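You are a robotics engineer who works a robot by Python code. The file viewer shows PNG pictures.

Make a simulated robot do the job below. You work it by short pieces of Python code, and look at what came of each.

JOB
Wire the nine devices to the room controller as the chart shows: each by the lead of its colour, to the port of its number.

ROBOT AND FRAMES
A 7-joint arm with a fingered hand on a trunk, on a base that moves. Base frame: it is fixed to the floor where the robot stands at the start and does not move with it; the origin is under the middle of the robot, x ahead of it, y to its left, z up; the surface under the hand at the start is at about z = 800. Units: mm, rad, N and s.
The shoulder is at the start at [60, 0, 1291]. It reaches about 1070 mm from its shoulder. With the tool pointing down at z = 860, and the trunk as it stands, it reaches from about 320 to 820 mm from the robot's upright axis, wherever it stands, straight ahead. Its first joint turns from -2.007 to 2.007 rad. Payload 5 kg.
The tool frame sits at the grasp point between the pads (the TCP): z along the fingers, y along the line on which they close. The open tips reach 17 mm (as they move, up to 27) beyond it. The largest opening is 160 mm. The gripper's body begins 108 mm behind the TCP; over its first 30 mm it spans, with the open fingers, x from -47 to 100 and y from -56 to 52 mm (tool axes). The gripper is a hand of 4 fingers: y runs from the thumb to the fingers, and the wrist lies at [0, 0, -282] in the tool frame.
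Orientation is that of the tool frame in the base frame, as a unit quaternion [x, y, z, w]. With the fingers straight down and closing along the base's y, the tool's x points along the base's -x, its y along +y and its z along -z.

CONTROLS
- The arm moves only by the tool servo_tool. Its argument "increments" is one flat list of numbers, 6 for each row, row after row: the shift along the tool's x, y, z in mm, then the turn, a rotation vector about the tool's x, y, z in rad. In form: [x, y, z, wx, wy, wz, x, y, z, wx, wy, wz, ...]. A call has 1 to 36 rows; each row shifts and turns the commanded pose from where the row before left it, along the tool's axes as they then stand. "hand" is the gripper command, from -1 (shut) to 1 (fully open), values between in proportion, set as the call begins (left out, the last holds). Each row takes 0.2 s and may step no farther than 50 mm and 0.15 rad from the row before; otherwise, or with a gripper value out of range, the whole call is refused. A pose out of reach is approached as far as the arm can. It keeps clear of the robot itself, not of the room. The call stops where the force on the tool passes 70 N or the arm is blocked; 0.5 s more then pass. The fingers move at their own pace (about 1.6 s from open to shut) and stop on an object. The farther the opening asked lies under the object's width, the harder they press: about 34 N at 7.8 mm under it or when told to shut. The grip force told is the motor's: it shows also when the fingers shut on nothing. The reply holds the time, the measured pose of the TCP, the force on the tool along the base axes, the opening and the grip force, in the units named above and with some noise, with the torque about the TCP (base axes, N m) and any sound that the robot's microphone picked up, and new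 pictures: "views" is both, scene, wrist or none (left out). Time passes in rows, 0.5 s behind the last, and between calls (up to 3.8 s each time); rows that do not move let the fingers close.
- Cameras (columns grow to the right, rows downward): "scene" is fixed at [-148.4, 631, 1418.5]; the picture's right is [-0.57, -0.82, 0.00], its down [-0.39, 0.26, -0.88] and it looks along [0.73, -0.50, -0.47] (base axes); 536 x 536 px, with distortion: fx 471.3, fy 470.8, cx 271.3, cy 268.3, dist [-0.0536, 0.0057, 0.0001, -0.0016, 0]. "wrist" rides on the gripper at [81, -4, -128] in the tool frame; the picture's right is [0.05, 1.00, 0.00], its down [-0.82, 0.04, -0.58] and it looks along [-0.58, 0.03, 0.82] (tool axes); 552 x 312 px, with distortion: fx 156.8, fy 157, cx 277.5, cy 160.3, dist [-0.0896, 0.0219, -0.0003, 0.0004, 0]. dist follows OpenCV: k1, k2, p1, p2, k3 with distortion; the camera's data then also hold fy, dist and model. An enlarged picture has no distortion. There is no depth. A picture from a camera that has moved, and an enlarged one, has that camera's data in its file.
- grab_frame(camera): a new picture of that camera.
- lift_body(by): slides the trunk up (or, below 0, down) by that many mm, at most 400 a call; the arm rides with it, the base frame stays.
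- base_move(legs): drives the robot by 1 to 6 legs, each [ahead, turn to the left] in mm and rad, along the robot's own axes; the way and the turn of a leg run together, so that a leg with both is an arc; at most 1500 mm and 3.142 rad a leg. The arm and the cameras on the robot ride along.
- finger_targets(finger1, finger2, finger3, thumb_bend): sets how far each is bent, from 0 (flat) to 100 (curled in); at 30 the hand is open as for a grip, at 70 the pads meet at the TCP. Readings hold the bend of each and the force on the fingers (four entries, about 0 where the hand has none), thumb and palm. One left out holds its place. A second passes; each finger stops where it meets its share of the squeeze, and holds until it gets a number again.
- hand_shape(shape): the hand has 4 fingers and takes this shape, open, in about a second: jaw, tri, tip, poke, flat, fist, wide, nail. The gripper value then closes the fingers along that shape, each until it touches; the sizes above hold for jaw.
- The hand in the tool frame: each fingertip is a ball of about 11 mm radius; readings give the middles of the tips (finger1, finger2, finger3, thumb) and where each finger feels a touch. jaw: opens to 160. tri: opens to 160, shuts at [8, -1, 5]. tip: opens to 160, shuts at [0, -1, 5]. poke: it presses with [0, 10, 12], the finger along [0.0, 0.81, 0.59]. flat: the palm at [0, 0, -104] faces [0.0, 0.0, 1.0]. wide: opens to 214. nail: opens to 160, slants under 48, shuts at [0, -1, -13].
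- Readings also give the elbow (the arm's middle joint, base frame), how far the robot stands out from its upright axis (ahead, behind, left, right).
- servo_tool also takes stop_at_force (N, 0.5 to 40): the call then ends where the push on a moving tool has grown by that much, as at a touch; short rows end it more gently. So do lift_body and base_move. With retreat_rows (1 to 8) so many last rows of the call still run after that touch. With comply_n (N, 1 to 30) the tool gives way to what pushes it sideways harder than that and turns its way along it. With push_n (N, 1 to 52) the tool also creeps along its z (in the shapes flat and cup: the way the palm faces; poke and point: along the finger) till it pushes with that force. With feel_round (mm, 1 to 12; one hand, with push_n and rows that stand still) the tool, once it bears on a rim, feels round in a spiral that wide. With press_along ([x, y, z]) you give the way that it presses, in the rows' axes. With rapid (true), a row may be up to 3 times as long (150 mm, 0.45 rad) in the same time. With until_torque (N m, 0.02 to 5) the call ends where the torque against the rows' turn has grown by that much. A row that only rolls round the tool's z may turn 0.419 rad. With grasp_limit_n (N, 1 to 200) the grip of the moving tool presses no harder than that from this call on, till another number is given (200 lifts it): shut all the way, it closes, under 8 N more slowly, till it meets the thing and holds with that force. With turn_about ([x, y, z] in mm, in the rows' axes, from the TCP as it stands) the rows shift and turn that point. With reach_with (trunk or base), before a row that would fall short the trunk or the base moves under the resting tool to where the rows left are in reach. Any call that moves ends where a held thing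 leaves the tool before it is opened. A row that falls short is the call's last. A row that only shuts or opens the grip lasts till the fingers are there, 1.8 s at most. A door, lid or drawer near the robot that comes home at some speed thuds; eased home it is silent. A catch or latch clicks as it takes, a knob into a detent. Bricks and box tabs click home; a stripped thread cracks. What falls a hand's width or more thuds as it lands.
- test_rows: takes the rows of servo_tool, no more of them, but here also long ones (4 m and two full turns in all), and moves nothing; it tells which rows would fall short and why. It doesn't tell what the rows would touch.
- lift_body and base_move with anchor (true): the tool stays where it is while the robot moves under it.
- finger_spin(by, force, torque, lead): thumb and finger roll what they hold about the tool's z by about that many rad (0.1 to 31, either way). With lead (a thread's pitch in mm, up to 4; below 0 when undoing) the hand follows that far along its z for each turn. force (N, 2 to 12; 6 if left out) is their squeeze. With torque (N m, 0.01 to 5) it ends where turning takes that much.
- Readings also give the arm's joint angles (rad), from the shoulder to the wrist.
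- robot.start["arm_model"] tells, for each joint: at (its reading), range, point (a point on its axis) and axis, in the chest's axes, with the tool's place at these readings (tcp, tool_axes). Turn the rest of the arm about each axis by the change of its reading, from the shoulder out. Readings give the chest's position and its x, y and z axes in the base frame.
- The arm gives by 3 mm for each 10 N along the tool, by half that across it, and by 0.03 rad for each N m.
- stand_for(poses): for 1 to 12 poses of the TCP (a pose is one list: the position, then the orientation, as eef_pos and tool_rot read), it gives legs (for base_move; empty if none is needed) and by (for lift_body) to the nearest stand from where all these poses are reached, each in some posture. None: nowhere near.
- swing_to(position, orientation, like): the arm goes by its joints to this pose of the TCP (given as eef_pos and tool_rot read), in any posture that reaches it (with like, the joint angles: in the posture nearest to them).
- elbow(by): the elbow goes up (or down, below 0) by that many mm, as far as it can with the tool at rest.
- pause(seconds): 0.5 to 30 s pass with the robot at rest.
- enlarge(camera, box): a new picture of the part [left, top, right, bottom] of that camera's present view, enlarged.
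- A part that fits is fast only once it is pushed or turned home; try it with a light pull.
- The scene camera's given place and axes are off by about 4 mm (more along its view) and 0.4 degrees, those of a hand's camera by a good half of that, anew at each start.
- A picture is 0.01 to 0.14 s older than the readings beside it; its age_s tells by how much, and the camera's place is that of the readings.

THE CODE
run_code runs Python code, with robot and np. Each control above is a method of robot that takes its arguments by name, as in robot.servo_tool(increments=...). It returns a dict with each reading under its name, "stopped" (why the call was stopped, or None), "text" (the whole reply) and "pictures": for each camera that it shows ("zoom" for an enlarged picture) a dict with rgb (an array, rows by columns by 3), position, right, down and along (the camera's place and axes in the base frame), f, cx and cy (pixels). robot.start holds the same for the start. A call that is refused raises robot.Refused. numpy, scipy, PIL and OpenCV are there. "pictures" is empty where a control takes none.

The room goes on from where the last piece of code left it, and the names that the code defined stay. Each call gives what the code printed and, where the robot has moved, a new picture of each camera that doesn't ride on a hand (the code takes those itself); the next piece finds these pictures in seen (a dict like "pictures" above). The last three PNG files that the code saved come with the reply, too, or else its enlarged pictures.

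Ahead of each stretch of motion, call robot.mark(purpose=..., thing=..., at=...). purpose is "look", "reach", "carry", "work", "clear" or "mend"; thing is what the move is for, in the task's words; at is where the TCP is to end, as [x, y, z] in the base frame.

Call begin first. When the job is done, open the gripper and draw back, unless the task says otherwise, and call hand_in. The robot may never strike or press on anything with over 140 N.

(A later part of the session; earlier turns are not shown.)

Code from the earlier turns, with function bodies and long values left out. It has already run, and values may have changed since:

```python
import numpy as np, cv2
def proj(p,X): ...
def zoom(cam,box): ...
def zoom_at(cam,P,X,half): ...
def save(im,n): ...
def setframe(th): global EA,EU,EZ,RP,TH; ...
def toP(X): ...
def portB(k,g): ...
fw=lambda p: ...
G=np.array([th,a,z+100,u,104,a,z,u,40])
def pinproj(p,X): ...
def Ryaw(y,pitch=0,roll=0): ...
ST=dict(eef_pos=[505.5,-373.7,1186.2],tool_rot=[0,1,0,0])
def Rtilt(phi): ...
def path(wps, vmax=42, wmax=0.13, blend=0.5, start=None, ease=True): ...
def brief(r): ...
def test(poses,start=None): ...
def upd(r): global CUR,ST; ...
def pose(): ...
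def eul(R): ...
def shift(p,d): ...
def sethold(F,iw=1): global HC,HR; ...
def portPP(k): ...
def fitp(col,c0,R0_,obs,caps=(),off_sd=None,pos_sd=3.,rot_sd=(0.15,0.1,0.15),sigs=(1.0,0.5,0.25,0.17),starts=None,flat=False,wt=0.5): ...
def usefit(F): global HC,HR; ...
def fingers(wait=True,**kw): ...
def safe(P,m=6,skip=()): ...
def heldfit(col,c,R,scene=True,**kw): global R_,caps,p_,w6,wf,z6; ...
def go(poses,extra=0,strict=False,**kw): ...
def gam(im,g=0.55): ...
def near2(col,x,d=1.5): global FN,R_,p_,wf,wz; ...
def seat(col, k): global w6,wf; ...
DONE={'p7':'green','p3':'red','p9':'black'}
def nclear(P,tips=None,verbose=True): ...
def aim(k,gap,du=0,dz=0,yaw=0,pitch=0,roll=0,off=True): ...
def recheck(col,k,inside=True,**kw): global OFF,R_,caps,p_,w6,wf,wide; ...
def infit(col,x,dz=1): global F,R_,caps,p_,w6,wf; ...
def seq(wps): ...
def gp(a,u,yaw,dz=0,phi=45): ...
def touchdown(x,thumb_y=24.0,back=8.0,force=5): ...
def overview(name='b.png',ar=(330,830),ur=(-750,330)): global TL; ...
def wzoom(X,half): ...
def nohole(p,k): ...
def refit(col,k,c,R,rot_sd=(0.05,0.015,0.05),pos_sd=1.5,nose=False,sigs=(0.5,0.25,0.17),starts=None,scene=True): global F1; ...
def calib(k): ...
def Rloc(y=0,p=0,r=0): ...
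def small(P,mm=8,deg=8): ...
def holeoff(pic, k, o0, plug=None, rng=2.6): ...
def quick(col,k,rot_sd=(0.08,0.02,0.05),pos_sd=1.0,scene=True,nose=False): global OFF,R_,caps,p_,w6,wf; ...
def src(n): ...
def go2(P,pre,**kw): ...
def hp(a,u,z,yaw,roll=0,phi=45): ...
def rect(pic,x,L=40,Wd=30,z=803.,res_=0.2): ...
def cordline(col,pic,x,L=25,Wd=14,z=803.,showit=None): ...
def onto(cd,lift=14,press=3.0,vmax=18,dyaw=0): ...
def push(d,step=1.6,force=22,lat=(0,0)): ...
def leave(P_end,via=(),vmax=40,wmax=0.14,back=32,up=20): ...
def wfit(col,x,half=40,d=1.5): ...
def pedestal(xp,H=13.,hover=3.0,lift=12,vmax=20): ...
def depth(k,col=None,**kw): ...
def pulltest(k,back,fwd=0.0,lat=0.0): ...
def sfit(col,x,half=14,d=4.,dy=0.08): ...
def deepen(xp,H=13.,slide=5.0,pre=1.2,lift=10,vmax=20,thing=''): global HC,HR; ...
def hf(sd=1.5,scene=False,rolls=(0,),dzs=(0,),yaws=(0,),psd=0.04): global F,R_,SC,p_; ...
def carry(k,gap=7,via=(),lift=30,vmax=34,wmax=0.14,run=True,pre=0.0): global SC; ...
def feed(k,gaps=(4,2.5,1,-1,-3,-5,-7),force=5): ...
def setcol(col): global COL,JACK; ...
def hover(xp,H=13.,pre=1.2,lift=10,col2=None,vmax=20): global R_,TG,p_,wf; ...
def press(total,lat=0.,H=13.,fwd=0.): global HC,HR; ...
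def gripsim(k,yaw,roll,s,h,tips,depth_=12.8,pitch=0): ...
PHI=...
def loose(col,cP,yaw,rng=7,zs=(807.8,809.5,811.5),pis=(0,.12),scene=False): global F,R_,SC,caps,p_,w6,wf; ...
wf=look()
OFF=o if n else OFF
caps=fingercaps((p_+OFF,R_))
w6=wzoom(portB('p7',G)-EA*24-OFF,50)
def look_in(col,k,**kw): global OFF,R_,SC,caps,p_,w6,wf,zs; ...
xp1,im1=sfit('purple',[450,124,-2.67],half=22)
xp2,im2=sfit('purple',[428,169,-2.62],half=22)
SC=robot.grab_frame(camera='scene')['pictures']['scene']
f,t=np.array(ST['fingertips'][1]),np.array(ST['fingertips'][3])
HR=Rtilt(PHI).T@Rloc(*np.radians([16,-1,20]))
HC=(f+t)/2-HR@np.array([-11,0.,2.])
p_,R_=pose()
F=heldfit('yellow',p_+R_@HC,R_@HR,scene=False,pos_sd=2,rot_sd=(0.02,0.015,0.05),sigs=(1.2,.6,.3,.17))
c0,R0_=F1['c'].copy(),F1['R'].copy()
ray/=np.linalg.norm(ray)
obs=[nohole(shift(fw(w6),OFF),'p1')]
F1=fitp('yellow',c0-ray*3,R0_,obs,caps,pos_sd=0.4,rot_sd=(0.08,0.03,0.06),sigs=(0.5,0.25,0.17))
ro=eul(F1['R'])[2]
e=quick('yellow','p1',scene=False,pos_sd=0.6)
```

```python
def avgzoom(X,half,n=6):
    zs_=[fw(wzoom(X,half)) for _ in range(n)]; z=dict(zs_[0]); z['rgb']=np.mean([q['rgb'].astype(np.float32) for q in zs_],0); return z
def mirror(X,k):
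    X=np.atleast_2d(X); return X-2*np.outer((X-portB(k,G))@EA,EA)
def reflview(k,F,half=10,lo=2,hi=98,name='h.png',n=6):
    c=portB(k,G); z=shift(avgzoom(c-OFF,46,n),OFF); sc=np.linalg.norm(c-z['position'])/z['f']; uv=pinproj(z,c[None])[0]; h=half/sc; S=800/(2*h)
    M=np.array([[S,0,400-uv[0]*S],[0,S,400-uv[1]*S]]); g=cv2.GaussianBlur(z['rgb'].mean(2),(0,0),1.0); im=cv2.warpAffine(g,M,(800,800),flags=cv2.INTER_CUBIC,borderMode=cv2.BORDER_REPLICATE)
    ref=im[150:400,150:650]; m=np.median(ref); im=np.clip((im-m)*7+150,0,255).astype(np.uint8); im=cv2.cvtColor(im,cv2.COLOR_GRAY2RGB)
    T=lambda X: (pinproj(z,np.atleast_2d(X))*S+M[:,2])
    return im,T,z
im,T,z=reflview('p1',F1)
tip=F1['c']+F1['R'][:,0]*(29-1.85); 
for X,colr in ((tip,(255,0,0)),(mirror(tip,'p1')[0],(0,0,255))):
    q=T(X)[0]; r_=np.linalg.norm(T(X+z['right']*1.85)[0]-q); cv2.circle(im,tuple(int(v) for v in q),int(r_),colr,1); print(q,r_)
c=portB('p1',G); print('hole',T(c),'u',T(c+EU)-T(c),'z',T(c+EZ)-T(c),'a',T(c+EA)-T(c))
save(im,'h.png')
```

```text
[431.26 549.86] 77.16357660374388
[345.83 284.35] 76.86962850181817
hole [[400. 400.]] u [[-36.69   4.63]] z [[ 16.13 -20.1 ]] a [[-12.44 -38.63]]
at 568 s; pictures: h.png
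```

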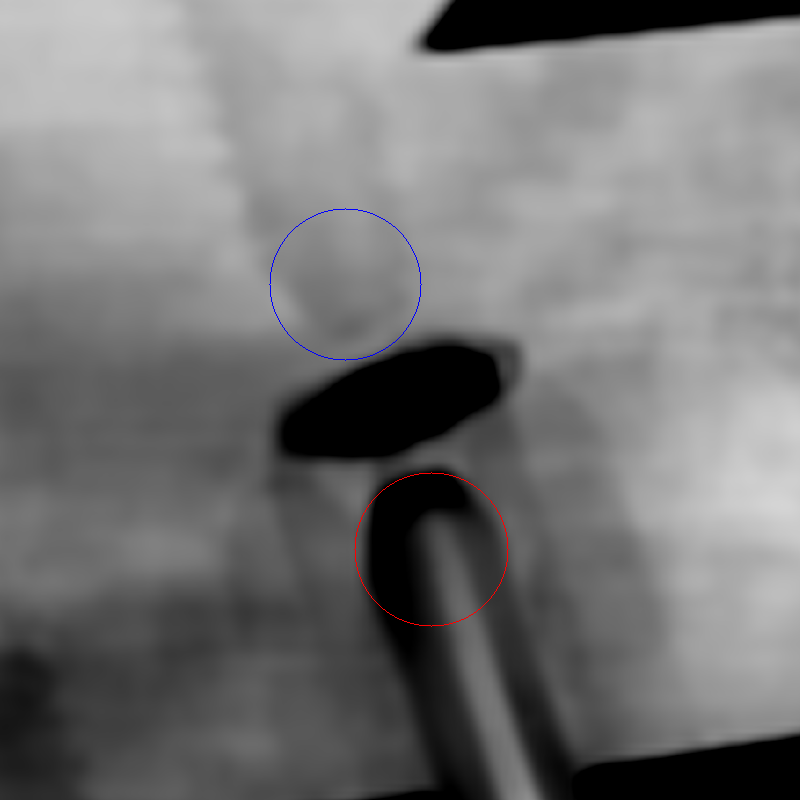

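```python
usefit(F1)
r=push(11,step=1.25,force=4,lat=(-0.2,0.9)); d=depth('p1',deps=(0,2.5,5,8),rolls=(3,)); print(d)
```

```text
t 570.3 stop stopped in row 9: the force on the tool changed by as much as was asked; the commanded pose now lies on the row's line, as far along as the tool got P [729.6  -23.43 846.67] F [-0.07  1.03  0.5 ] w 111.6 g 17.6 bend [1.0, 60.0, 100.0, 79.0] ff [0.0, 17.4, 0.0, 0.0, 18.0, 0.0]
  tips [[30.0, 125.9, -16.0], [-0.4, 27.7, 10.8], [-30.0, -25.4, -51.8], [0.1, 2.7, -4.3]] q [-0.22, 1.356, 0.602, 1.66, 1.246, -1.374, 0.878] elb [ 435.89  -91.17 1341.1 ] ch [0.7, 0.7, 1287.8]
   {'touch': [None, [-0.4, 23.3, 8.4], None, [1.1, 8.3, 2.5]], "joints allow a turn about the tool's z of": [2.443, -4.014], 'stops so far': '1, the hardest at 76 N', 'stopped in row 9': "the force on the tool changed by as much as was asked; the commanded pose now lies on the row's line, as far along as the tool got"}
holes [('p4', np.float64(0.97)), ('p5', np.float64(0.92))] off [1.08 1.66 0.81] res [-0.03  0.05  0.03 -0.05]
ypr [-0.29  1.71  3.11] tip [ 5.18  0.78 -0.07] [1.01] [93]
tips in plug frame: finger [-11.28 -14.44   3.69] thumb [-12.18  14.75   3.54]
[ 5.18  0.78 -0.07]
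at 570 s; pictures: scene, a.png
```

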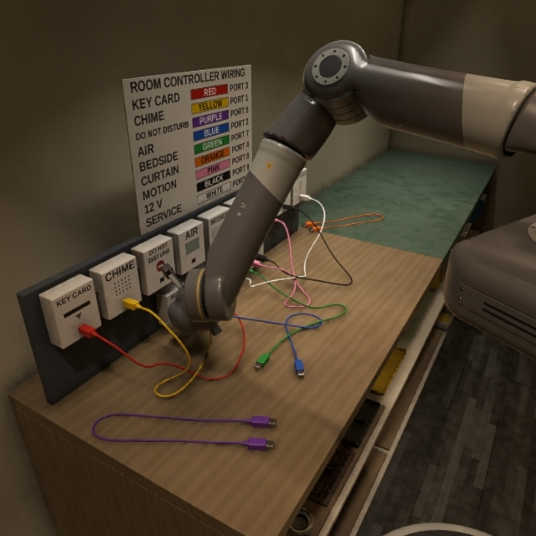

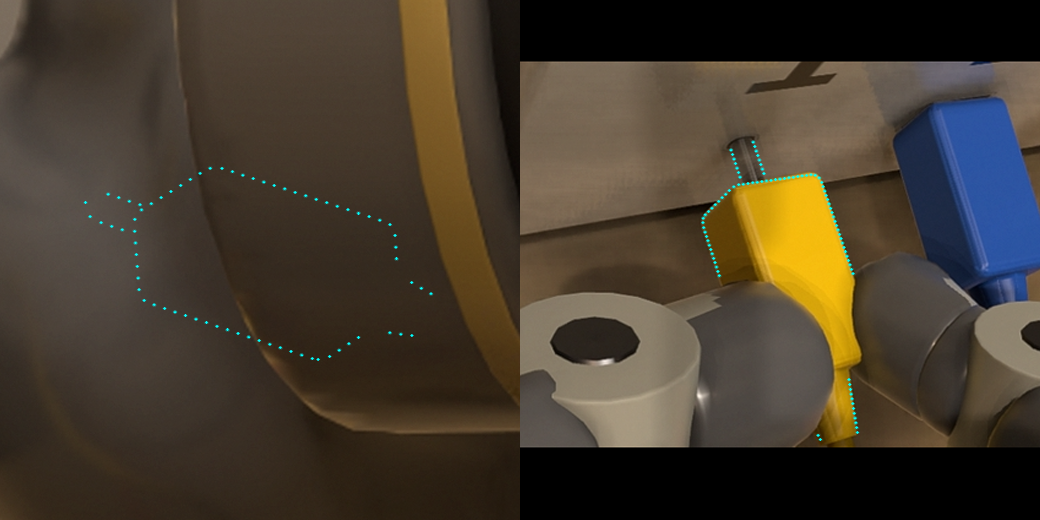

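```python
r=push(13.5,step=1.6,force=18,lat=(0,-0.4)); d=depth('p1',deps=(10,12,14),rolls=(3,)); print(d)
```

```text
t 572.6 stop None P [738.04 -22.82 845.79] F [-8.48  2.89  2.1 ] w 110.2 g 17.9 bend [1.0, 59.0, 100.0, 79.0] ff [0.0, 17.2, 0.0, 0.0, 20.1, 0.0]
  tips [[30.0, 125.9, -16.0], [0.1, 28.8, 10.2], [-30.0, -25.4, -51.8], [-0.2, 4.9, -6.7]] q [-0.227, 1.365, 0.604, 1.623, 1.257, -1.354, 0.845] elb [ 433.01  -88.6  1336.2 ] ch [-0.1, 0.4, 1287.8]
   {'touch': [None, [-0.1, 23.8, 7.5], None, [1.3, 7.4, 2.6]], "joints allow a turn about the tool's z of": [2.443, -4.014], 'heard': 'snap', 'stops so far': '1, the hardest at 76 N'}
holes [('p4', np.float64(0.94)), ('p5', np.float64(0.89))] off [1.04 1.8  1.25] res [-0.05  0.02  0.04 -0.02]
ypr [0.69 1.75 3.93] tip [12.54  1.04 -0.15] [1.16] [74]
tips in plug frame: finger [-10.94 -13.84   4.58] thumb [-13.36  15.33   4.91]
[12.54  1.04 -0.15]
at 573 s; pictures: scene, a.png
```

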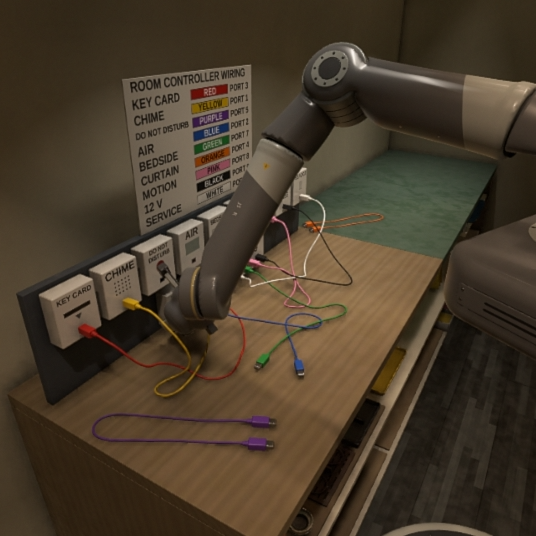

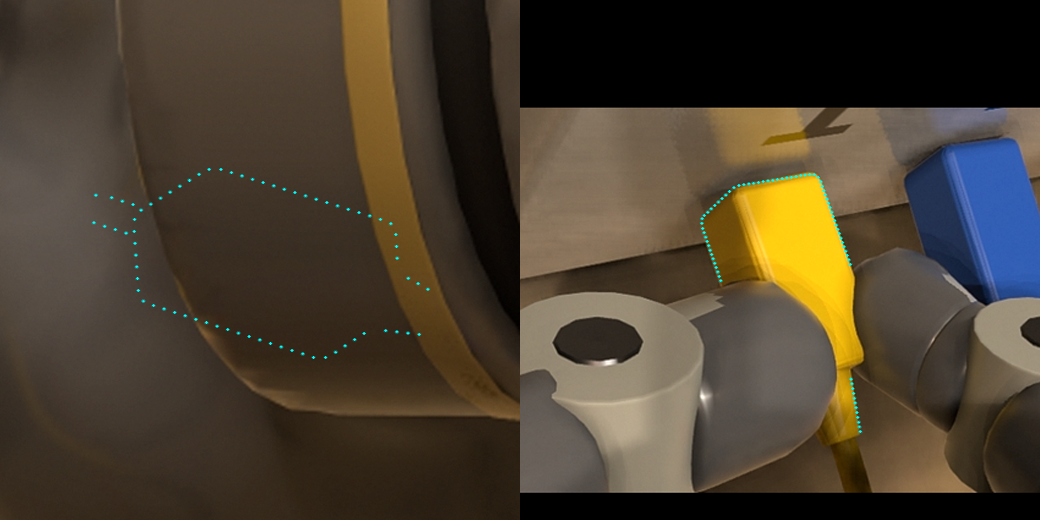

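```python
z1=zoom('wrist',[proj(wf,portB('p1',G)-OFF)[0]-26,proj(wf,portB('p1',G)-OFF)[1]-15,proj(wf,portB('p1',G)-OFF)[0]+46,proj(wf,portB('p1',G)-OFF)[1]+26])['rgb']
r,f,d=pulltest('p1',6.6,lat=1.0)
z2=zoom('wrist',[proj(wf,portB('p1',G)-OFF)[0]-26,proj(wf,portB('p1',G)-OFF)[1]-15,proj(wf,portB('p1',G)-OFF)[0]+46,proj(wf,portB('p1',G)-OFF)[1]+26])['rgb']
save(cv2.resize(np.vstack([z1,z2]),None,fx=1.6,fy=1.6),'b.png')
```

```text
t 574.1 stop None P [734.82 -21.19 847.75] F [-1.82  3.18  4.1 ] w 120.1 g 18.2 bend [1.0, 61.0, 100.0, 70.0] ff [0.0, 17.2, 0.0, 0.0, 18.8, 0.0]
  tips [[30.0, 125.9, -16.0], [0.3, 25.7, 11.0], [-30.0, -25.4, -51.8], [0.2, -5.0, 3.7]] q [-0.225, 1.356, 0.6, 1.642, 1.253, -1.361, 0.859] elb [ 436.1   -86.96 1340.8 ] ch [0.0, 0.7, 1287.8]
   {'mean force': [0.02, -5.02, 3.48], 'touch': [None, [-0.5, 18.9, 9.0], None, [1.4, 2.5, 4.3]], "joints allow a turn about the tool's z of": [2.443, -4.014], 'stops so far': '1, the hardest at 76 N'}
holes [('p4', np.float64(0.94)), ('p5', np.float64(0.88))] off [0.91 1.68 1.98] res [-0.06 -0.    0.05  0.  ]
ypr [-2.4   1.38 -0.43] tip [12.58 -1.34 -0.15] [0.32] [83]
tips in plug frame: finger [-11.95 -10.13   5.11] thumb [-7.6  20.64 -0.34]
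pull [-2.12 -4.55  3.48] depth [12.58 -1.34 -0.15]
at 574 s; pictures: scene, a.png, b.png
```

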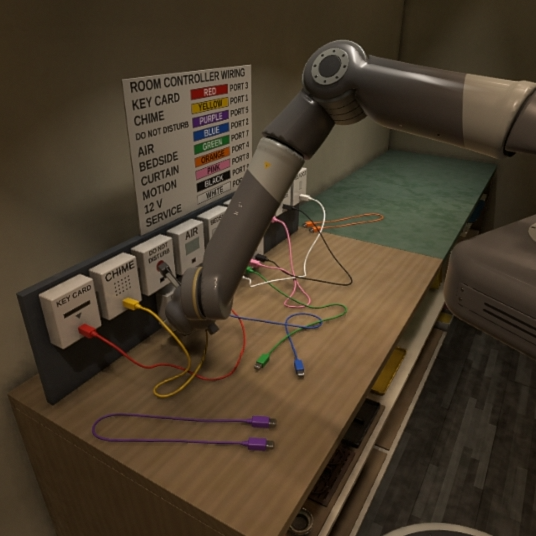

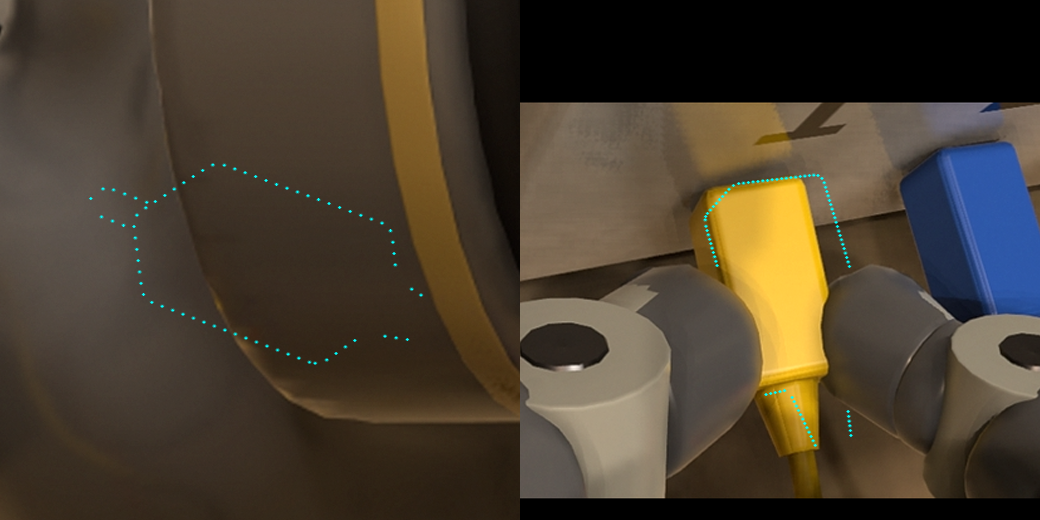

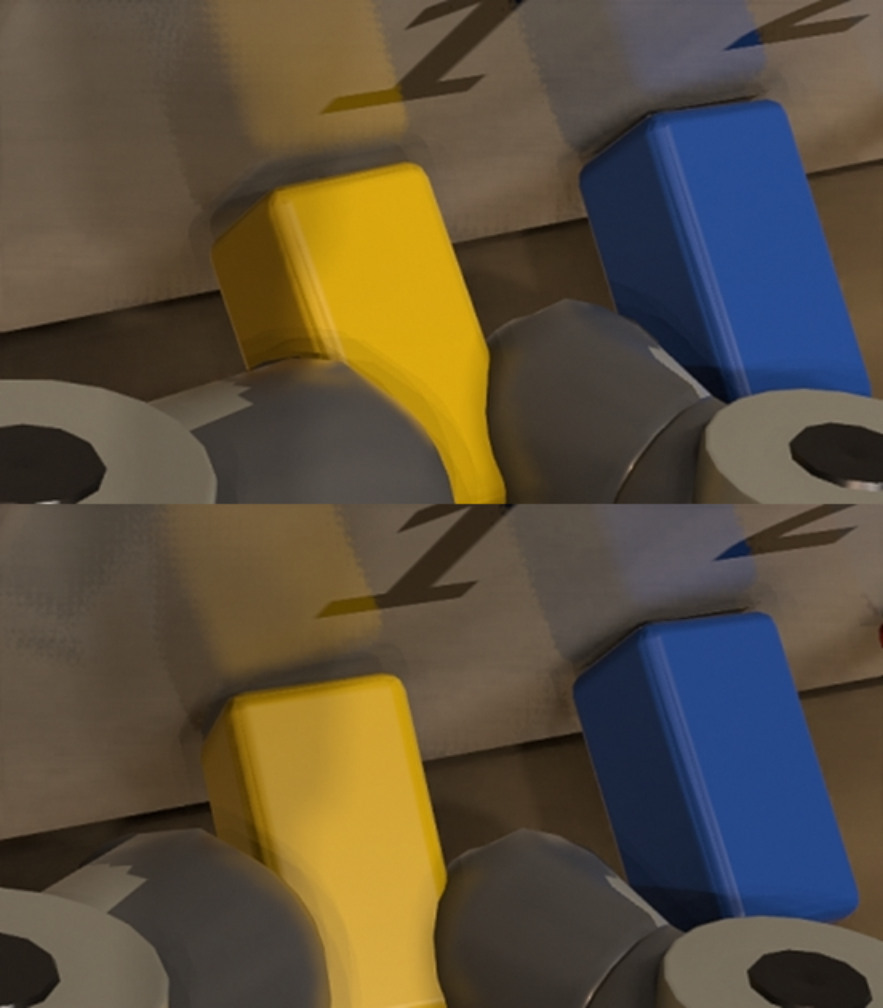

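```python
r=upd(robot.pause(seconds=0.5)); brief(r); print(toP(np.array(r['mean force'])))
d=depth('p1',deps=(12,14),rolls=(-25,-18,-10),pitches=(0,),yaws=(0,)); print(d)
save(seat('yellow','p1'),'b.png')
```

```text
t 574.6 stop None P [734.9  -21.14 847.2 ] F [-3.17  3.37  3.2 ] w 119.4 g 16.7 bend [1.0, 61.0, 100.0, 70.0] ff [0.0, 14.8, 0.0, 0.0, 17.4, 0.1]
  tips [[30.0, 125.9, -16.0], [-0.4, 25.9, 10.6], [-30.0, -25.4, -51.8], [0.5, -3.9, 3.4]] q [-0.225, 1.356, 0.6, 1.642, 1.25, -1.36, 0.857] elb [ 436.1   -86.96 1340.8 ] ch [0.0, 0.7, 1287.8]
   {'mean force': [-2.94, 2.47, 2.91], 'touch': [None, [-0.8, 20.0, 10.0], None, [0.3, 4.1, 5.7]], 'stops so far': '1, the hardest at 76 N'}
[-1.61  3.49  2.91]
holes [('p4', np.float64(0.94)), ('p5', np.float64(0.86))] off [1.19 0.92 1.29] res [-0.03  0.    0.03 -0.  ]
ypr [ -4.03  -1.34 -16.72] tip [12.95 -0.43 -0.34] [1.0] [79]
tips in plug frame: finger [-12.02 -14.06   1.92] thumb [-8.33 16.13  5.87]
[12.95 -0.43 -0.34]
no holes
seat: gap 2.8 roll 3.4 score 0.26 holes 0
at 575 s; pictures: scene, a.png, b.png
```

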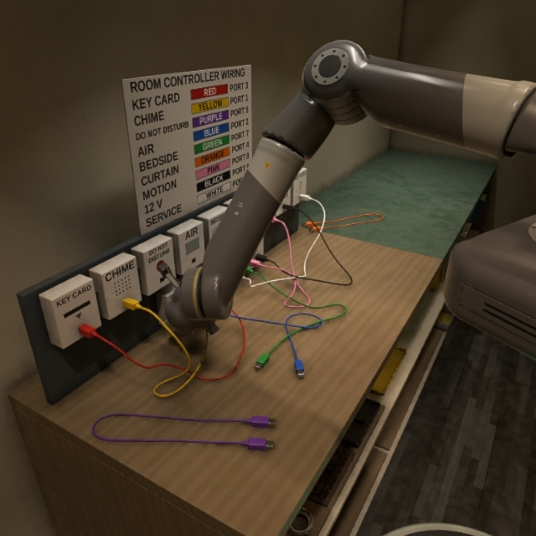

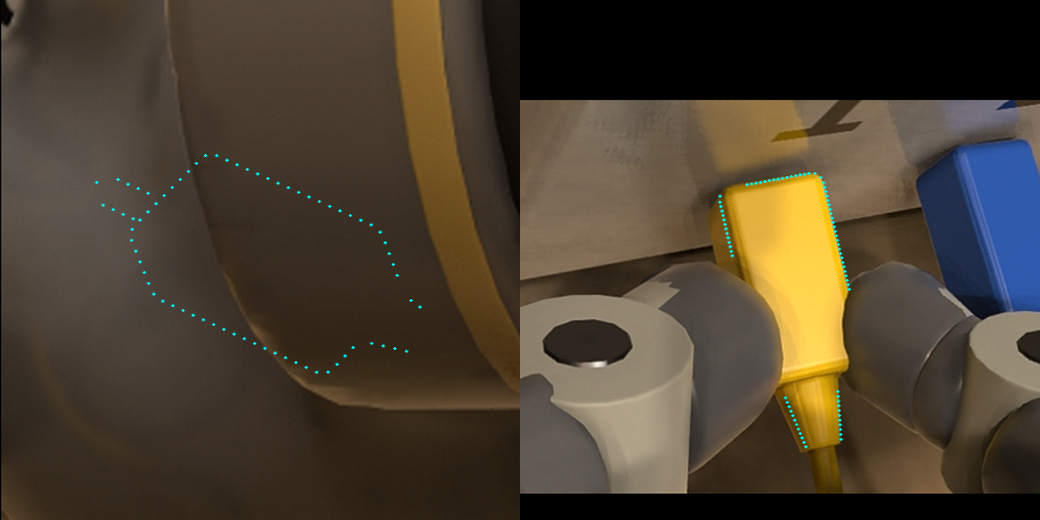

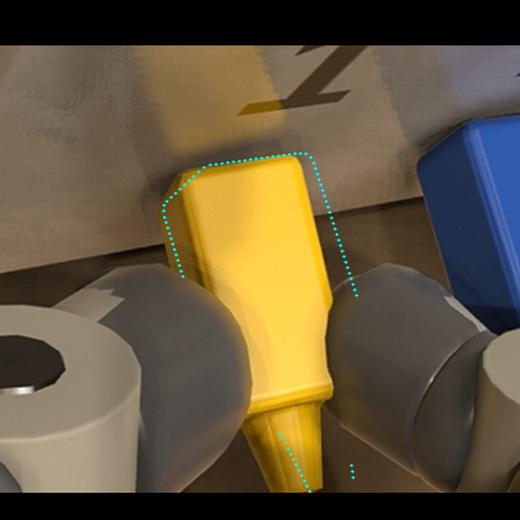

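```python
p0,R0=pose(); r=go([(p0+EU*1.2+EZ*1.0,R0),(p0+EU*2.0+EZ*1.6,R0)],extra=2); print(toP(np.array(r['mean force'])))
d=depth('p1',deps=(12,14),rolls=(-25,-18,-10),pitches=(0,),yaws=(0,)); print(d)
```

```text
t 575.5 stop None P [735.45 -21.36 848.99] F [-2.42  0.26  0.2 ] w 119.4 g 15.1 bend [1.0, 61.0, 100.0, 70.0] ff [0.0, 15.3, 0.0, 0.0, 14.9, 0.1]
  tips [[30.0, 125.9, -16.0], [-0.4, 25.9, 10.6], [-30.0, -25.4, -51.8], [0.5, -3.9, 3.4]] q [-0.229, 1.356, 0.6, 1.641, 1.257, -1.36, 0.855] elb [ 432.97  -86.82 1342.3 ] ch [0.4, 0.5, 1287.7]
   {'mean force': [-2.48, -0.99, 0.53], 'touch': [None, [-0.9, 20.2, 9.4], None, [1.0, 3.8, 4.7]], "joints allow a turn about the tool's z of": [2.443, -4.014], 'stops so far': '1, the hardest at 76 N'}
[-2.67  0.16  0.53]
holes [('p4', np.float64(0.95)), ('p5', np.float64(0.89))] off [0.75 2.21 0.39] res [-0.05  0.01  0.04 -0.01]
ypr [ -4.29  -1.76 -19.28] tip [13.12 -0.49 -0.37] [0.97] [74]
tips in plug frame: finger [-12.14 -13.65   2.77] thumb [-8.52 16.35  8.03]
[13.12 -0.49 -0.37]
at 576 s; pictures: scene, a.png
```

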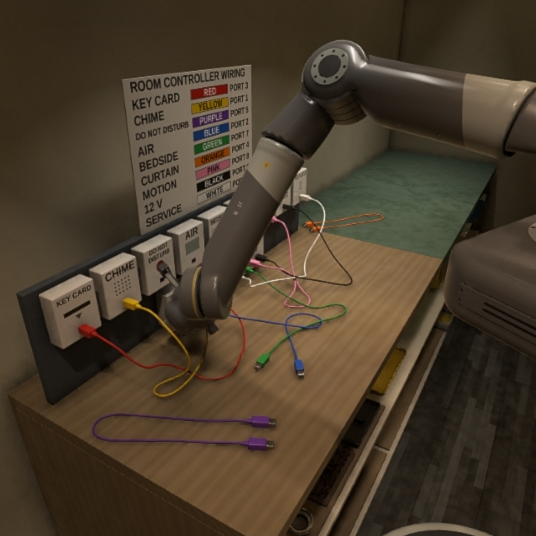

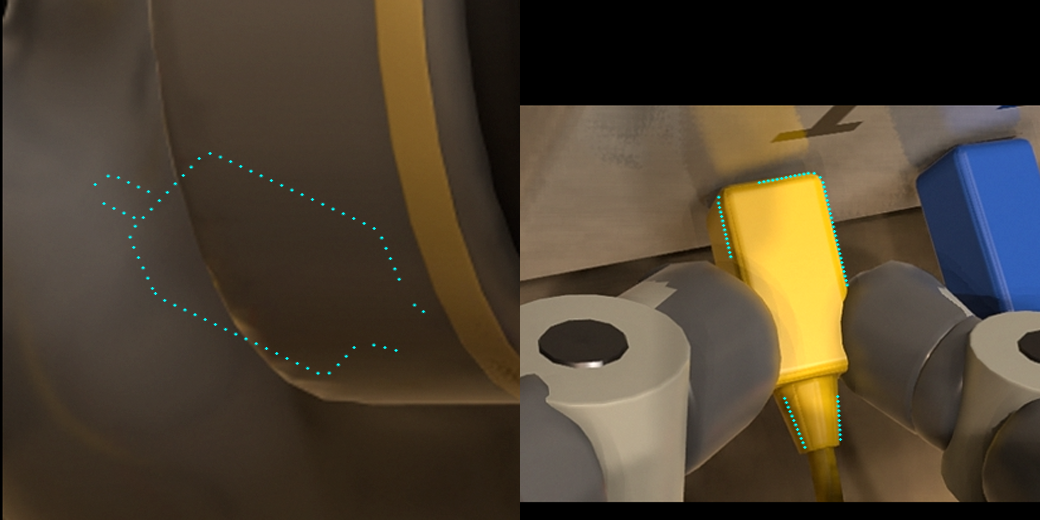

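```python
p0,R0=pose(); r=go([(p0-EA*d_,R0) for d_ in (2,3.6,4.6)],extra=2); print(toP(np.array(r['mean force'])))
d=depth('p1',deps=(12,14),rolls=(-25,-18,-10),pitches=(0,),yaws=(0,)); print(d)
```

```text
t 576.6 stop None P [735.08 -22.19 849.32] F [4.73 0.65 0.4 ] w 120.7 g 13.9 bend [1.0, 61.0, 100.0, 70.0] ff [0.0, 14.2, 0.0, 0.0, 14.6, 0.0]
  tips [[30.0, 125.9, -16.0], [-0.1, 25.3, 10.5], [-30.0, -25.4, -51.8], [0.8, -5.8, 3.3]] q [-0.225, 1.351, 0.599, 1.651, 1.25, -1.361, 0.862] elb [ 432.79  -88.83 1342.  ] ch [2.1, 0.3, 1289.2]
   {'mean force': [4.41, 2.16, 0.2], 'touch': [None, [-1.0, 18.7, 9.3], None, [0.9, 3.2, 6.1]], "joints allow a turn about the tool's z of": [2.443, -4.014], 'stops so far': '1, the hardest at 76 N'}
[4.91 0.08 0.2 ]
holes [('p4', np.float64(0.98)), ('p5', np.float64(0.91))] off [0.17 2.34 0.76] res [-0.06  0.04  0.05 -0.04]
ypr [ -4.4   -1.59 -19.88] tip [13.31 -0.72 -0.4 ] [0.94] [72]
tips in plug frame: finger [-12.82 -13.94   3.26] thumb [-9.   17.26  8.87]
[13.31 -0.72 -0.4 ]
at 577 s; pictures: scene, a.png
```

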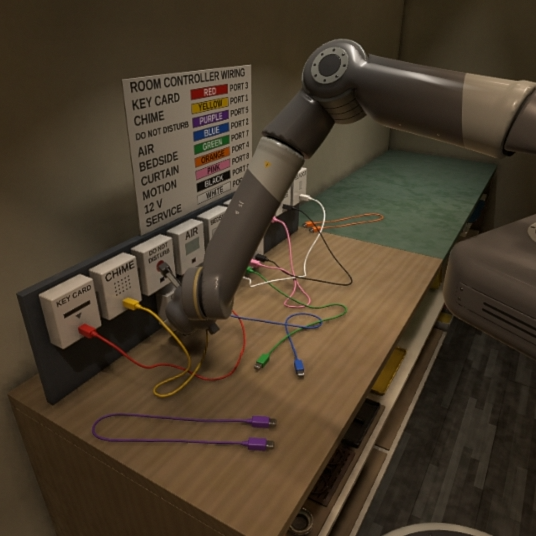

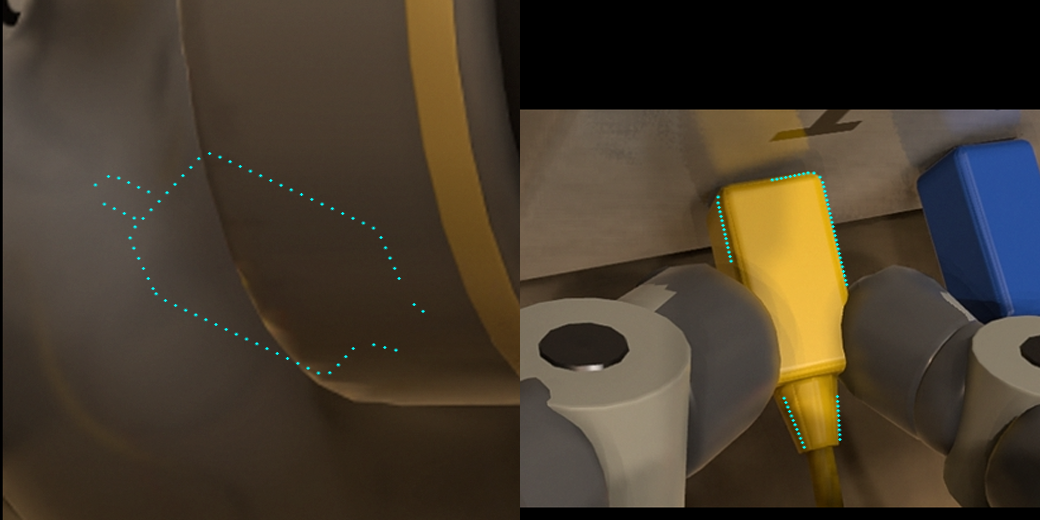

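```python
robot.mark(purpose='clear',thing='yellow plug',at=[float(v) for v in pose()[0]-EA*40+EZ*25])
fingers(finger2=60.5,thumb_bend=66.5,wait=False); print(nclear(pose()))
d=depth('p1',deps=(12,14),rolls=(-25,-18,-10),pitches=(0,),yaws=(0,)); print(d); DONE['p1']='yellow'
u_,v_=proj(wf,portB('p1',G)-OFF); z2=zoom('wrist',[u_-26,v_-15,u_+66,v_+37])['rgb']; save(cv2.resize(z2,None,fx=1.8,fy=1.8),'b.png')
```

```text
t 577.9 stop None P [731.59 -22.7  847.21] F [ 0.35  0.28 -0.4 ] w 134.1 g 0.1 bend [1.0, 60.0, 100.0, 67.0] ff [0.1, 0.1, 0.0, 0.1, 0.0, 0.0]
  tips [[30.0, 125.9, -16.0], [-0.2, 30.6, 6.2], [-30.0, -25.4, -51.8], [-0.3, -18.5, 4.1]] q [-0.227, 1.351, 0.599, 1.655, 1.258, -1.367, 0.869] elb [ 434.18  -87.05 1344.9 ] ch [1.7, 0.1, 1289.2]
   {'mean force': [0.9, 0.31, 0.37], 'stops so far': '1, the hardest at 76 N'}
{'p2': (8.5, 'ftip')}
holes [('p4', np.float64(0.95)), ('p5', np.float64(0.9))] off [0.77 2.05 1.06] res [-0.05  0.03  0.04 -0.03]
ypr [ -1.64  -0.01 -12.24] tip [13.21  0.21 -0.22] [0.98] [135]
tips in plug frame: finger [-20.92 -16.13   5.78] thumb [-7.15 30.74  0.42]
[13.21  0.21 -0.22]
at 578 s; pictures: scene, a.png, b.png
```

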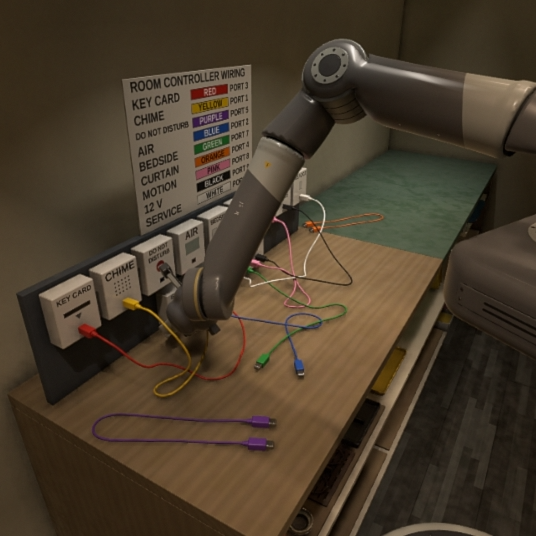

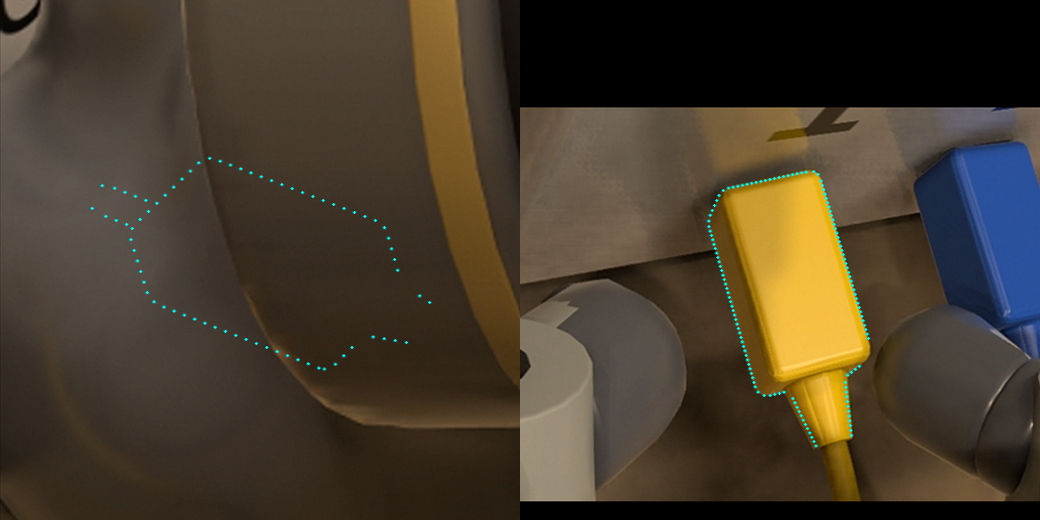

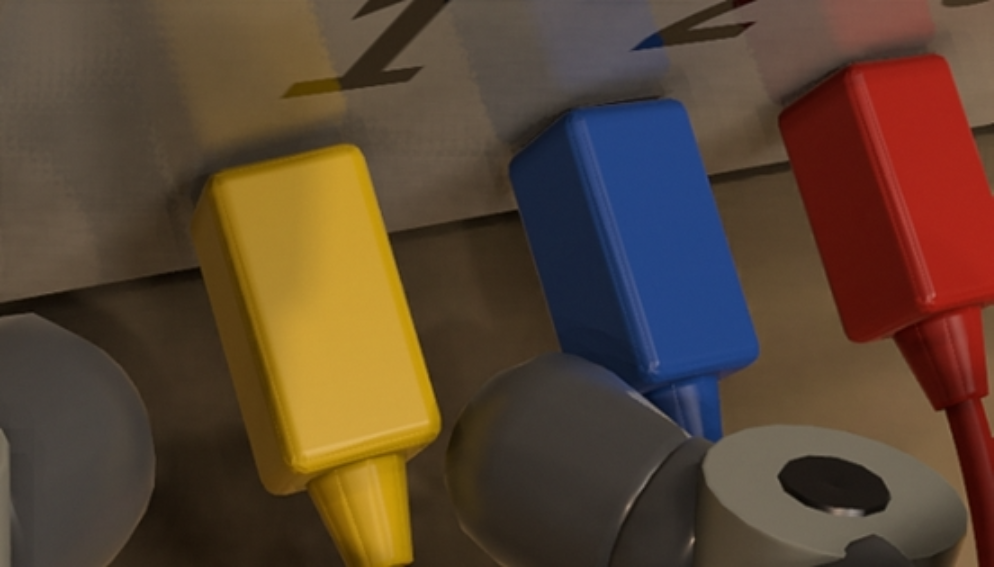

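```python
SC=robot.grab_frame(camera='scene')['pictures']['scene']; setcol('purple')
xp1,im1=sfit('purple',np.array(xp1)); xp2,im2=sfit('purple',np.array(xp2)); save(np.hstack([im1,im2]),'a.png'); overview()
print([ (j['range']) for j in robot.start['arm_model']['joints']] if 'joints' in robot.start['arm_model'] else robot.start['arm_model'])
x=xp1; E=gp(*x,dz=16); p0,R0=pose(); print(eul(R0@Rtilt(PHI).T),toP(E[0]))
W=[(p0-EA*14+EZ*5,R0),(p0-EA*46+EZ*28,R0),hp(590,-10,900,-45),hp(490,70,890,-110),hp(455,125,855,-150),E]
P=path(W,vmax=34,wmax=0.14); safe(P); test(P)
```

```text
purple [450.01 127.49  -2.69] -154.4 [216] [0.9]
purple [428.87 172.3   -2.68] -153.7 [220] [0.92]
{'at': [0.88349, 0.49445, 0.2515, 1.56853, -0.49323, 1.29032, -2.53055], 'range': [[-1.95477, 1.95477], [-0.31416, 2.70526], [-2.56563, 2.56563], [0.03491, 2.56563], [-2.86234, 2.86234], [-2.86234, 2.86234], [-3.00197, 3.00197]], 'point': [[59.9, 0.1, -99.9], [59.9, 0.1, 0.1], [94.9, -42.5, 102.2], [205.4, -161.6, 322.5], [309.6, -239.2, 299.7], [505.8, -373.4, 177.4], [505.8, -373.4, 107.4]], 'axis': [[0.0, -0.0001, -1.0], [0.7729, 0.6345, 0.0], [0.3011, -0.3667, 0.8803], [0.6096, 0.7838, 0.1181], [0.734, -0.5019, -0.4576], [0.7093, 0.4967, -0.5002], [0.0001, -0.0001, -1.0]], 'slides': [False, False, False, False, False, False, False], 'tcp': [505.8, -373.4, -104.3], 'tool_axes': [[-1.0, 0.0001, -0.0001], [0.0001, 1.0, -0.0001], [0.0001, -0.0001, -1.0]]}
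[-19.63  -3.26 -19.57] [460.43 133.59 833.84]
{'table': (15.7, 'thtip', 20), 'ctrl': (24.4, 'thtip', 0)}
21 every row is in reach
fingertips at the last pose, as now bent (base frame): [[256.0, 392.0, 868.0], [334.0, 337.0, 831.0], [416.0, 350.0, 851.0], [373.0, 306.0, 833.0]]
at 578 s; pictures: scene, a.png, b.png
```

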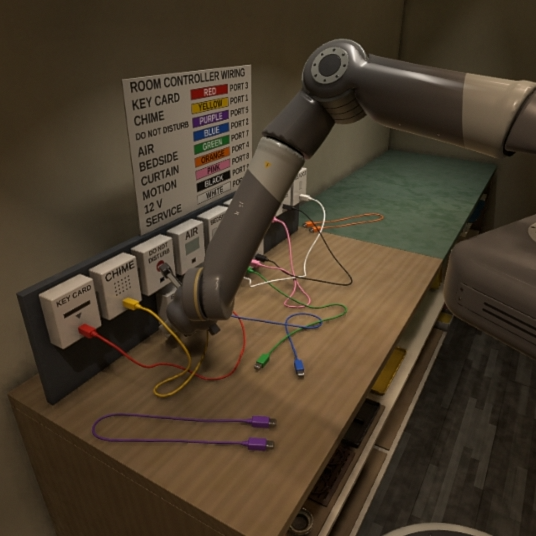

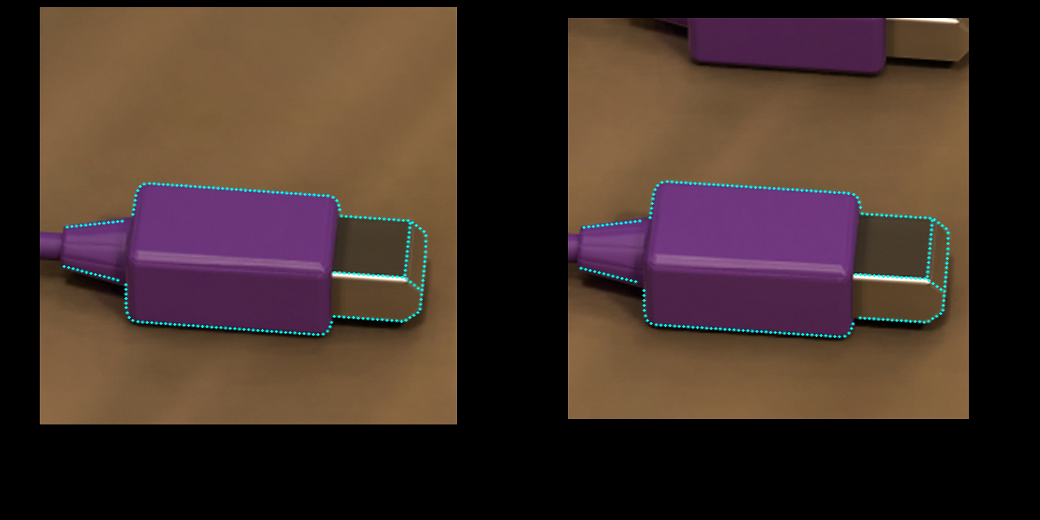

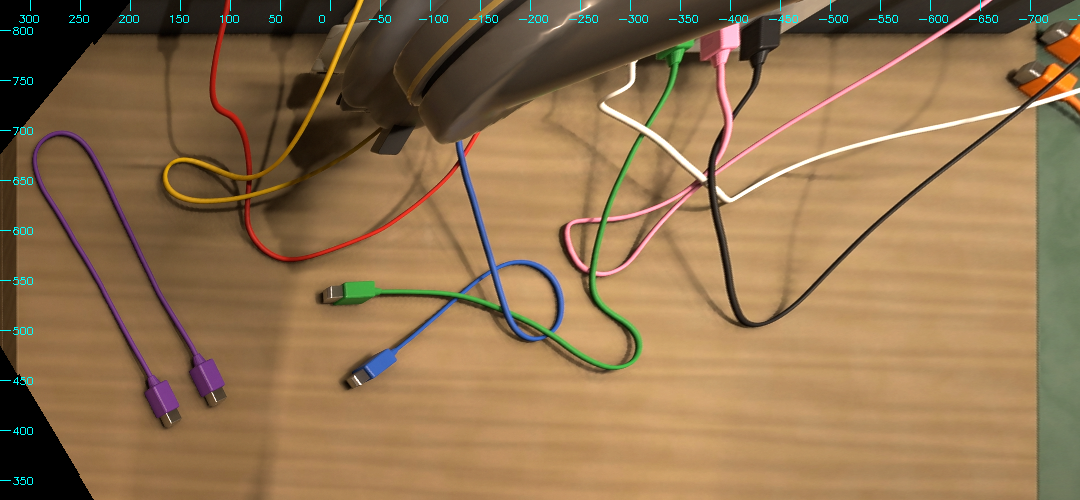

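```python
for q in P[:3]: print(toP(q[0]),nclear(q))
robot.mark(purpose='reach',thing='purple plug',at=[float(v) for v in E[0]])
go(P); fingers(finger2=64,thumb_bend=63.5,wait=False); x=near2('purple',x,d=2.5)
```

```text
[716.07 -22.7  853.64] {'p1': (10.4, 'ttip')}
[688.75 -22.32 871.9 ] {}
[663.49 -19.27 881.59] {}
t 582.5 stop None P [458.73 136.46 835.43] F [ 0.94 -0.11  0.3 ] w 135.9 g 0.0 bend [1.0, 60.0, 100.0, 66.0] ff [0.0, 0.1, 0.0, 0.0, 0.0, 0.1]
  tips [[30.0, 125.9, -16.0], [-0.2, 30.6, 6.2], [-30.0, -25.4, -51.8], [-0.7, -20.1, 3.7]] q [-0.321, 1.62, 0.949, 1.206, 2.866, -2.051, 2.742] elb [ 440.33  -42.53 1246.5 ] ch [1.8, 0.2, 1289.0]
   {"joints allow a turn about the tool's z of": [0.175, -2.094], 'stops so far': '1, the hardest at 76 N'}
t 583.4 stop None P [457.71 136.69 835.33] F [-0.19  0.31 -0.5 ] w 141.3 g 0.0 bend [1.0, 64.0, 100.0, 63.0] ff [0.1, 0.0, 0.0, 0.0, 0.1, 0.0]
  tips [[30.0, 125.9, -16.0], [-0.1, 23.5, 6.3], [-30.0, -25.4, -51.8], [-0.1, -26.5, 3.3]] q [-0.319, 1.618, 0.951, 1.208, 2.862, -2.047, 2.74] elb [ 440.45  -43.69 1247.5 ] ch [1.7, 0.1, 1289.0]
   {'mean force': [0.2, -0.16, 0.36], 'stops so far': '1, the hardest at 76 N'}
purple [447.17 129.05  -2.69] 807.6871269068464 [193] [0.77] tips in plug frame: finger [ -8.41 -25.83  23.2 ] thumb [-10.53  24.18  25.18]
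at 583 s; pictures: scene, a.png
```

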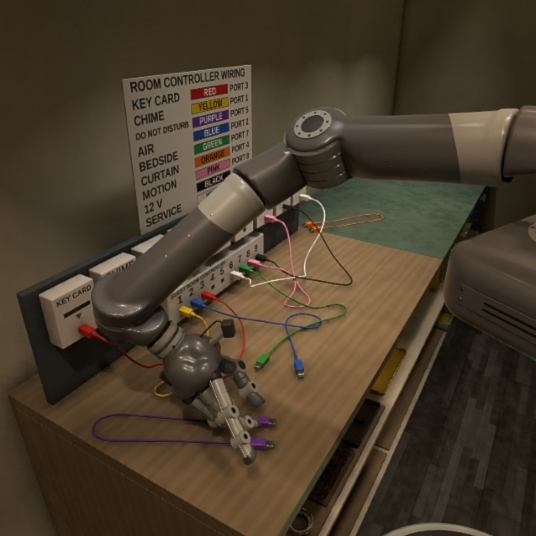

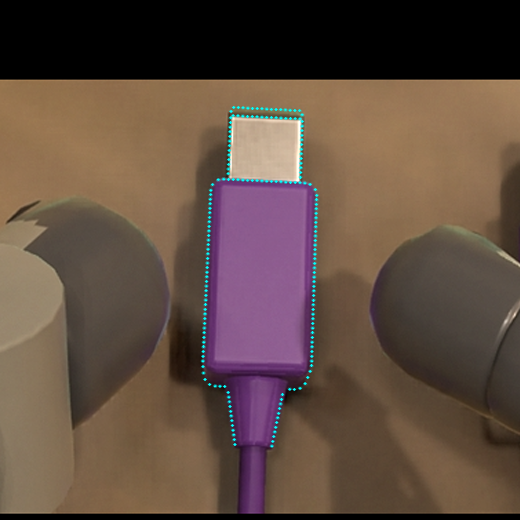

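```python
r=touchdown(x,thumb_y=26.5,back=9.0,force=4)
p_,R_=pose(); print('tip heights',[(p_+R_@ST['fingertips'][i])[2] for i in (1,3)])
assert r['stopped'] and r.get('touch') and r['touch'][3]
x=near2('purple',x,d=1.5)
```

```text
t 585.2 stop stopped in row 6: the force on the tool changed by as much as was asked; the commanded pose now lies on the row's line, as far along as the tool got P [460.76 135.13 818.67] F [-0.28  0.35  1.5 ] w 141.9 g 0.7 bend [1.0, 64.0, 100.0, 63.0] ff [0.0, 0.1, 0.0, 0.1, 1.1, 0.1]
  tips [[30.0, 125.9, -16.0], [-0.1, 23.5, 6.3], [-30.0, -25.4, -51.8], [-0.1, -26.5, 3.3]] q [-0.328, 1.644, 0.941, 1.18, 2.833, -2.023, 2.712] elb [ 436.35  -38.56 1236.  ] ch [1.7, 0.1, 1288.9]
   {'touch': [None, None, None, [-7.5, -29.8, 19.1]], "joints allow a turn about the tool's z of": [0.349, -1.92], 'stops so far': '1, the hardest at 76 N', 'stopped in row 6': "the force on the tool changed by as much as was asked; the commanded pose now lies on the row's line, as far along as the tool got"}
tip heights [np.float64(814.1934057324424), np.float64(816.1918800612666)]
purple [448.48 128.75  -2.69] 807.6714856494847 [195] [0.8] tips in plug frame: finger [ -9.48 -23.95   6.52] thumb [-11.56  26.06   8.52]
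at 585 s; pictures: scene, a.png
```

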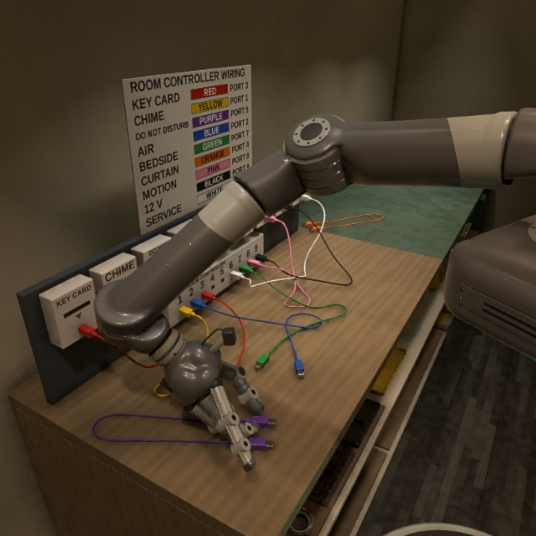

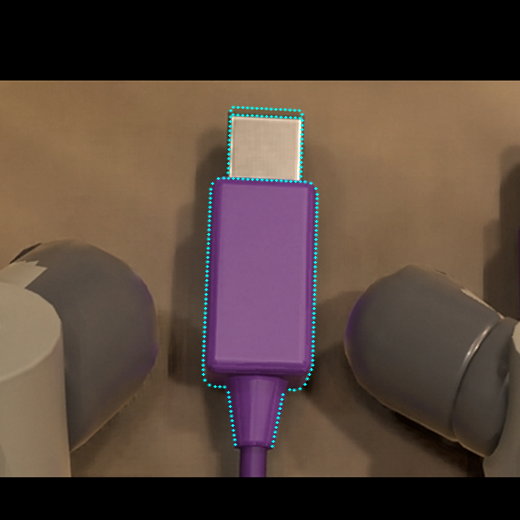

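```python
fingers(finger2=69.5,thumb_bend=69.5,wait=False); F=infit('purple',x)
xp=xp2+np.r_[x[:2]-xp1[:2],0]
P,TG,hm=pedestal(xp,13,hover=3,lift=10); test(P)
```

```text
t 586.2 stop None P [461.96 135.73 820.49] F [0.35 0.5  5.9 ] w 133.6 g 11.2 bend [1.0, 67.0, 100.0, 70.0] ff [0.0, 8.8, 0.1, 0.1, 12.9, 0.0]
  tips [[30.0, 125.9, -16.0], [-0.6, 16.6, 7.6], [-30.0, -25.4, -51.8], [-0.1, -18.6, 7.0]] q [-0.33, 1.642, 0.941, 1.182, 2.834, -2.026, 2.714] elb [ 439.12  -40.19 1239.5 ] ch [1.6, 0.0, 1289.0]
   {'mean force': [1.15, -0.02, 4.14], 'touch': [None, [-0.2, 8.0, 8.4], None, [-3.4, -11.7, 12.3]], 'stops so far': '1, the hardest at 76 N'}
plug [448.53 128.77 808.54] ypr [-153.66    1.6    -0.71] [151] [0.81]
tips in plug frame: finger [-10.55 -17.01   5.64] thumb [-10.24  18.18   6.83]
6 every row is in reach
fingertips at the last pose, as now bent (base frame): [[213.0, 414.0, 866.0], [301.0, 348.0, 828.0], [373.0, 371.0, 849.0], [328.0, 327.0, 829.0]]
at 586 s; pictures: scene, a.png
```

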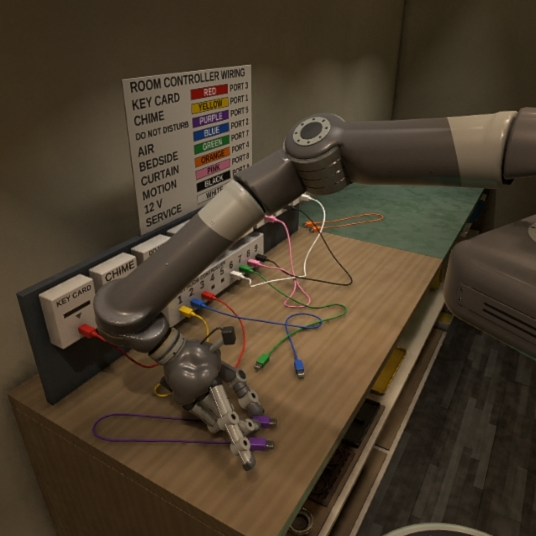

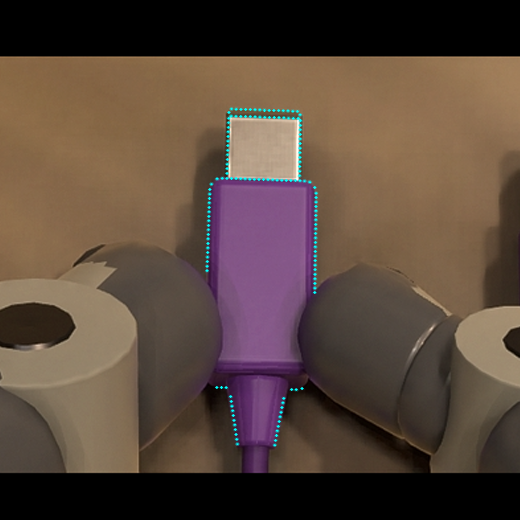

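```python
hover(xp,col2='purple',vmax=18)
```

```text
{'table': (8.7, 'thtip', 0)}
t 588.0 stop None P [430.93 175.86 835.53] F [-0.14  0.18 -0.8 ] w 135.0 g 8.6 bend [1.0, 67.0, 100.0, 69.0] ff [0.0, 8.6, 0.0, 0.0, 8.2, 0.0]
  tips [[30.0, 125.9, -16.0], [-0.7, 15.5, 7.8], [-30.0, -25.4, -51.8], [-0.2, -18.3, 7.6]] q [-0.367, 1.613, 0.96, 1.265, 2.857, -1.979, 2.787] elb [ 438.39  -26.7  1251.6 ] ch [0.8, 0.2, 1289.4]
   {'touch': [None, [0.2, 7.7, 8.5], None, [-1.0, -9.2, 7.4]], "joints allow a turn about the tool's z of": [0.175, -1.92], 'stops so far': '1, the hardest at 76 N'}
err [ 0.4  -0.22  3.08] h 6.2378378560596675
at 588 s; pictures: scene, a.png
```

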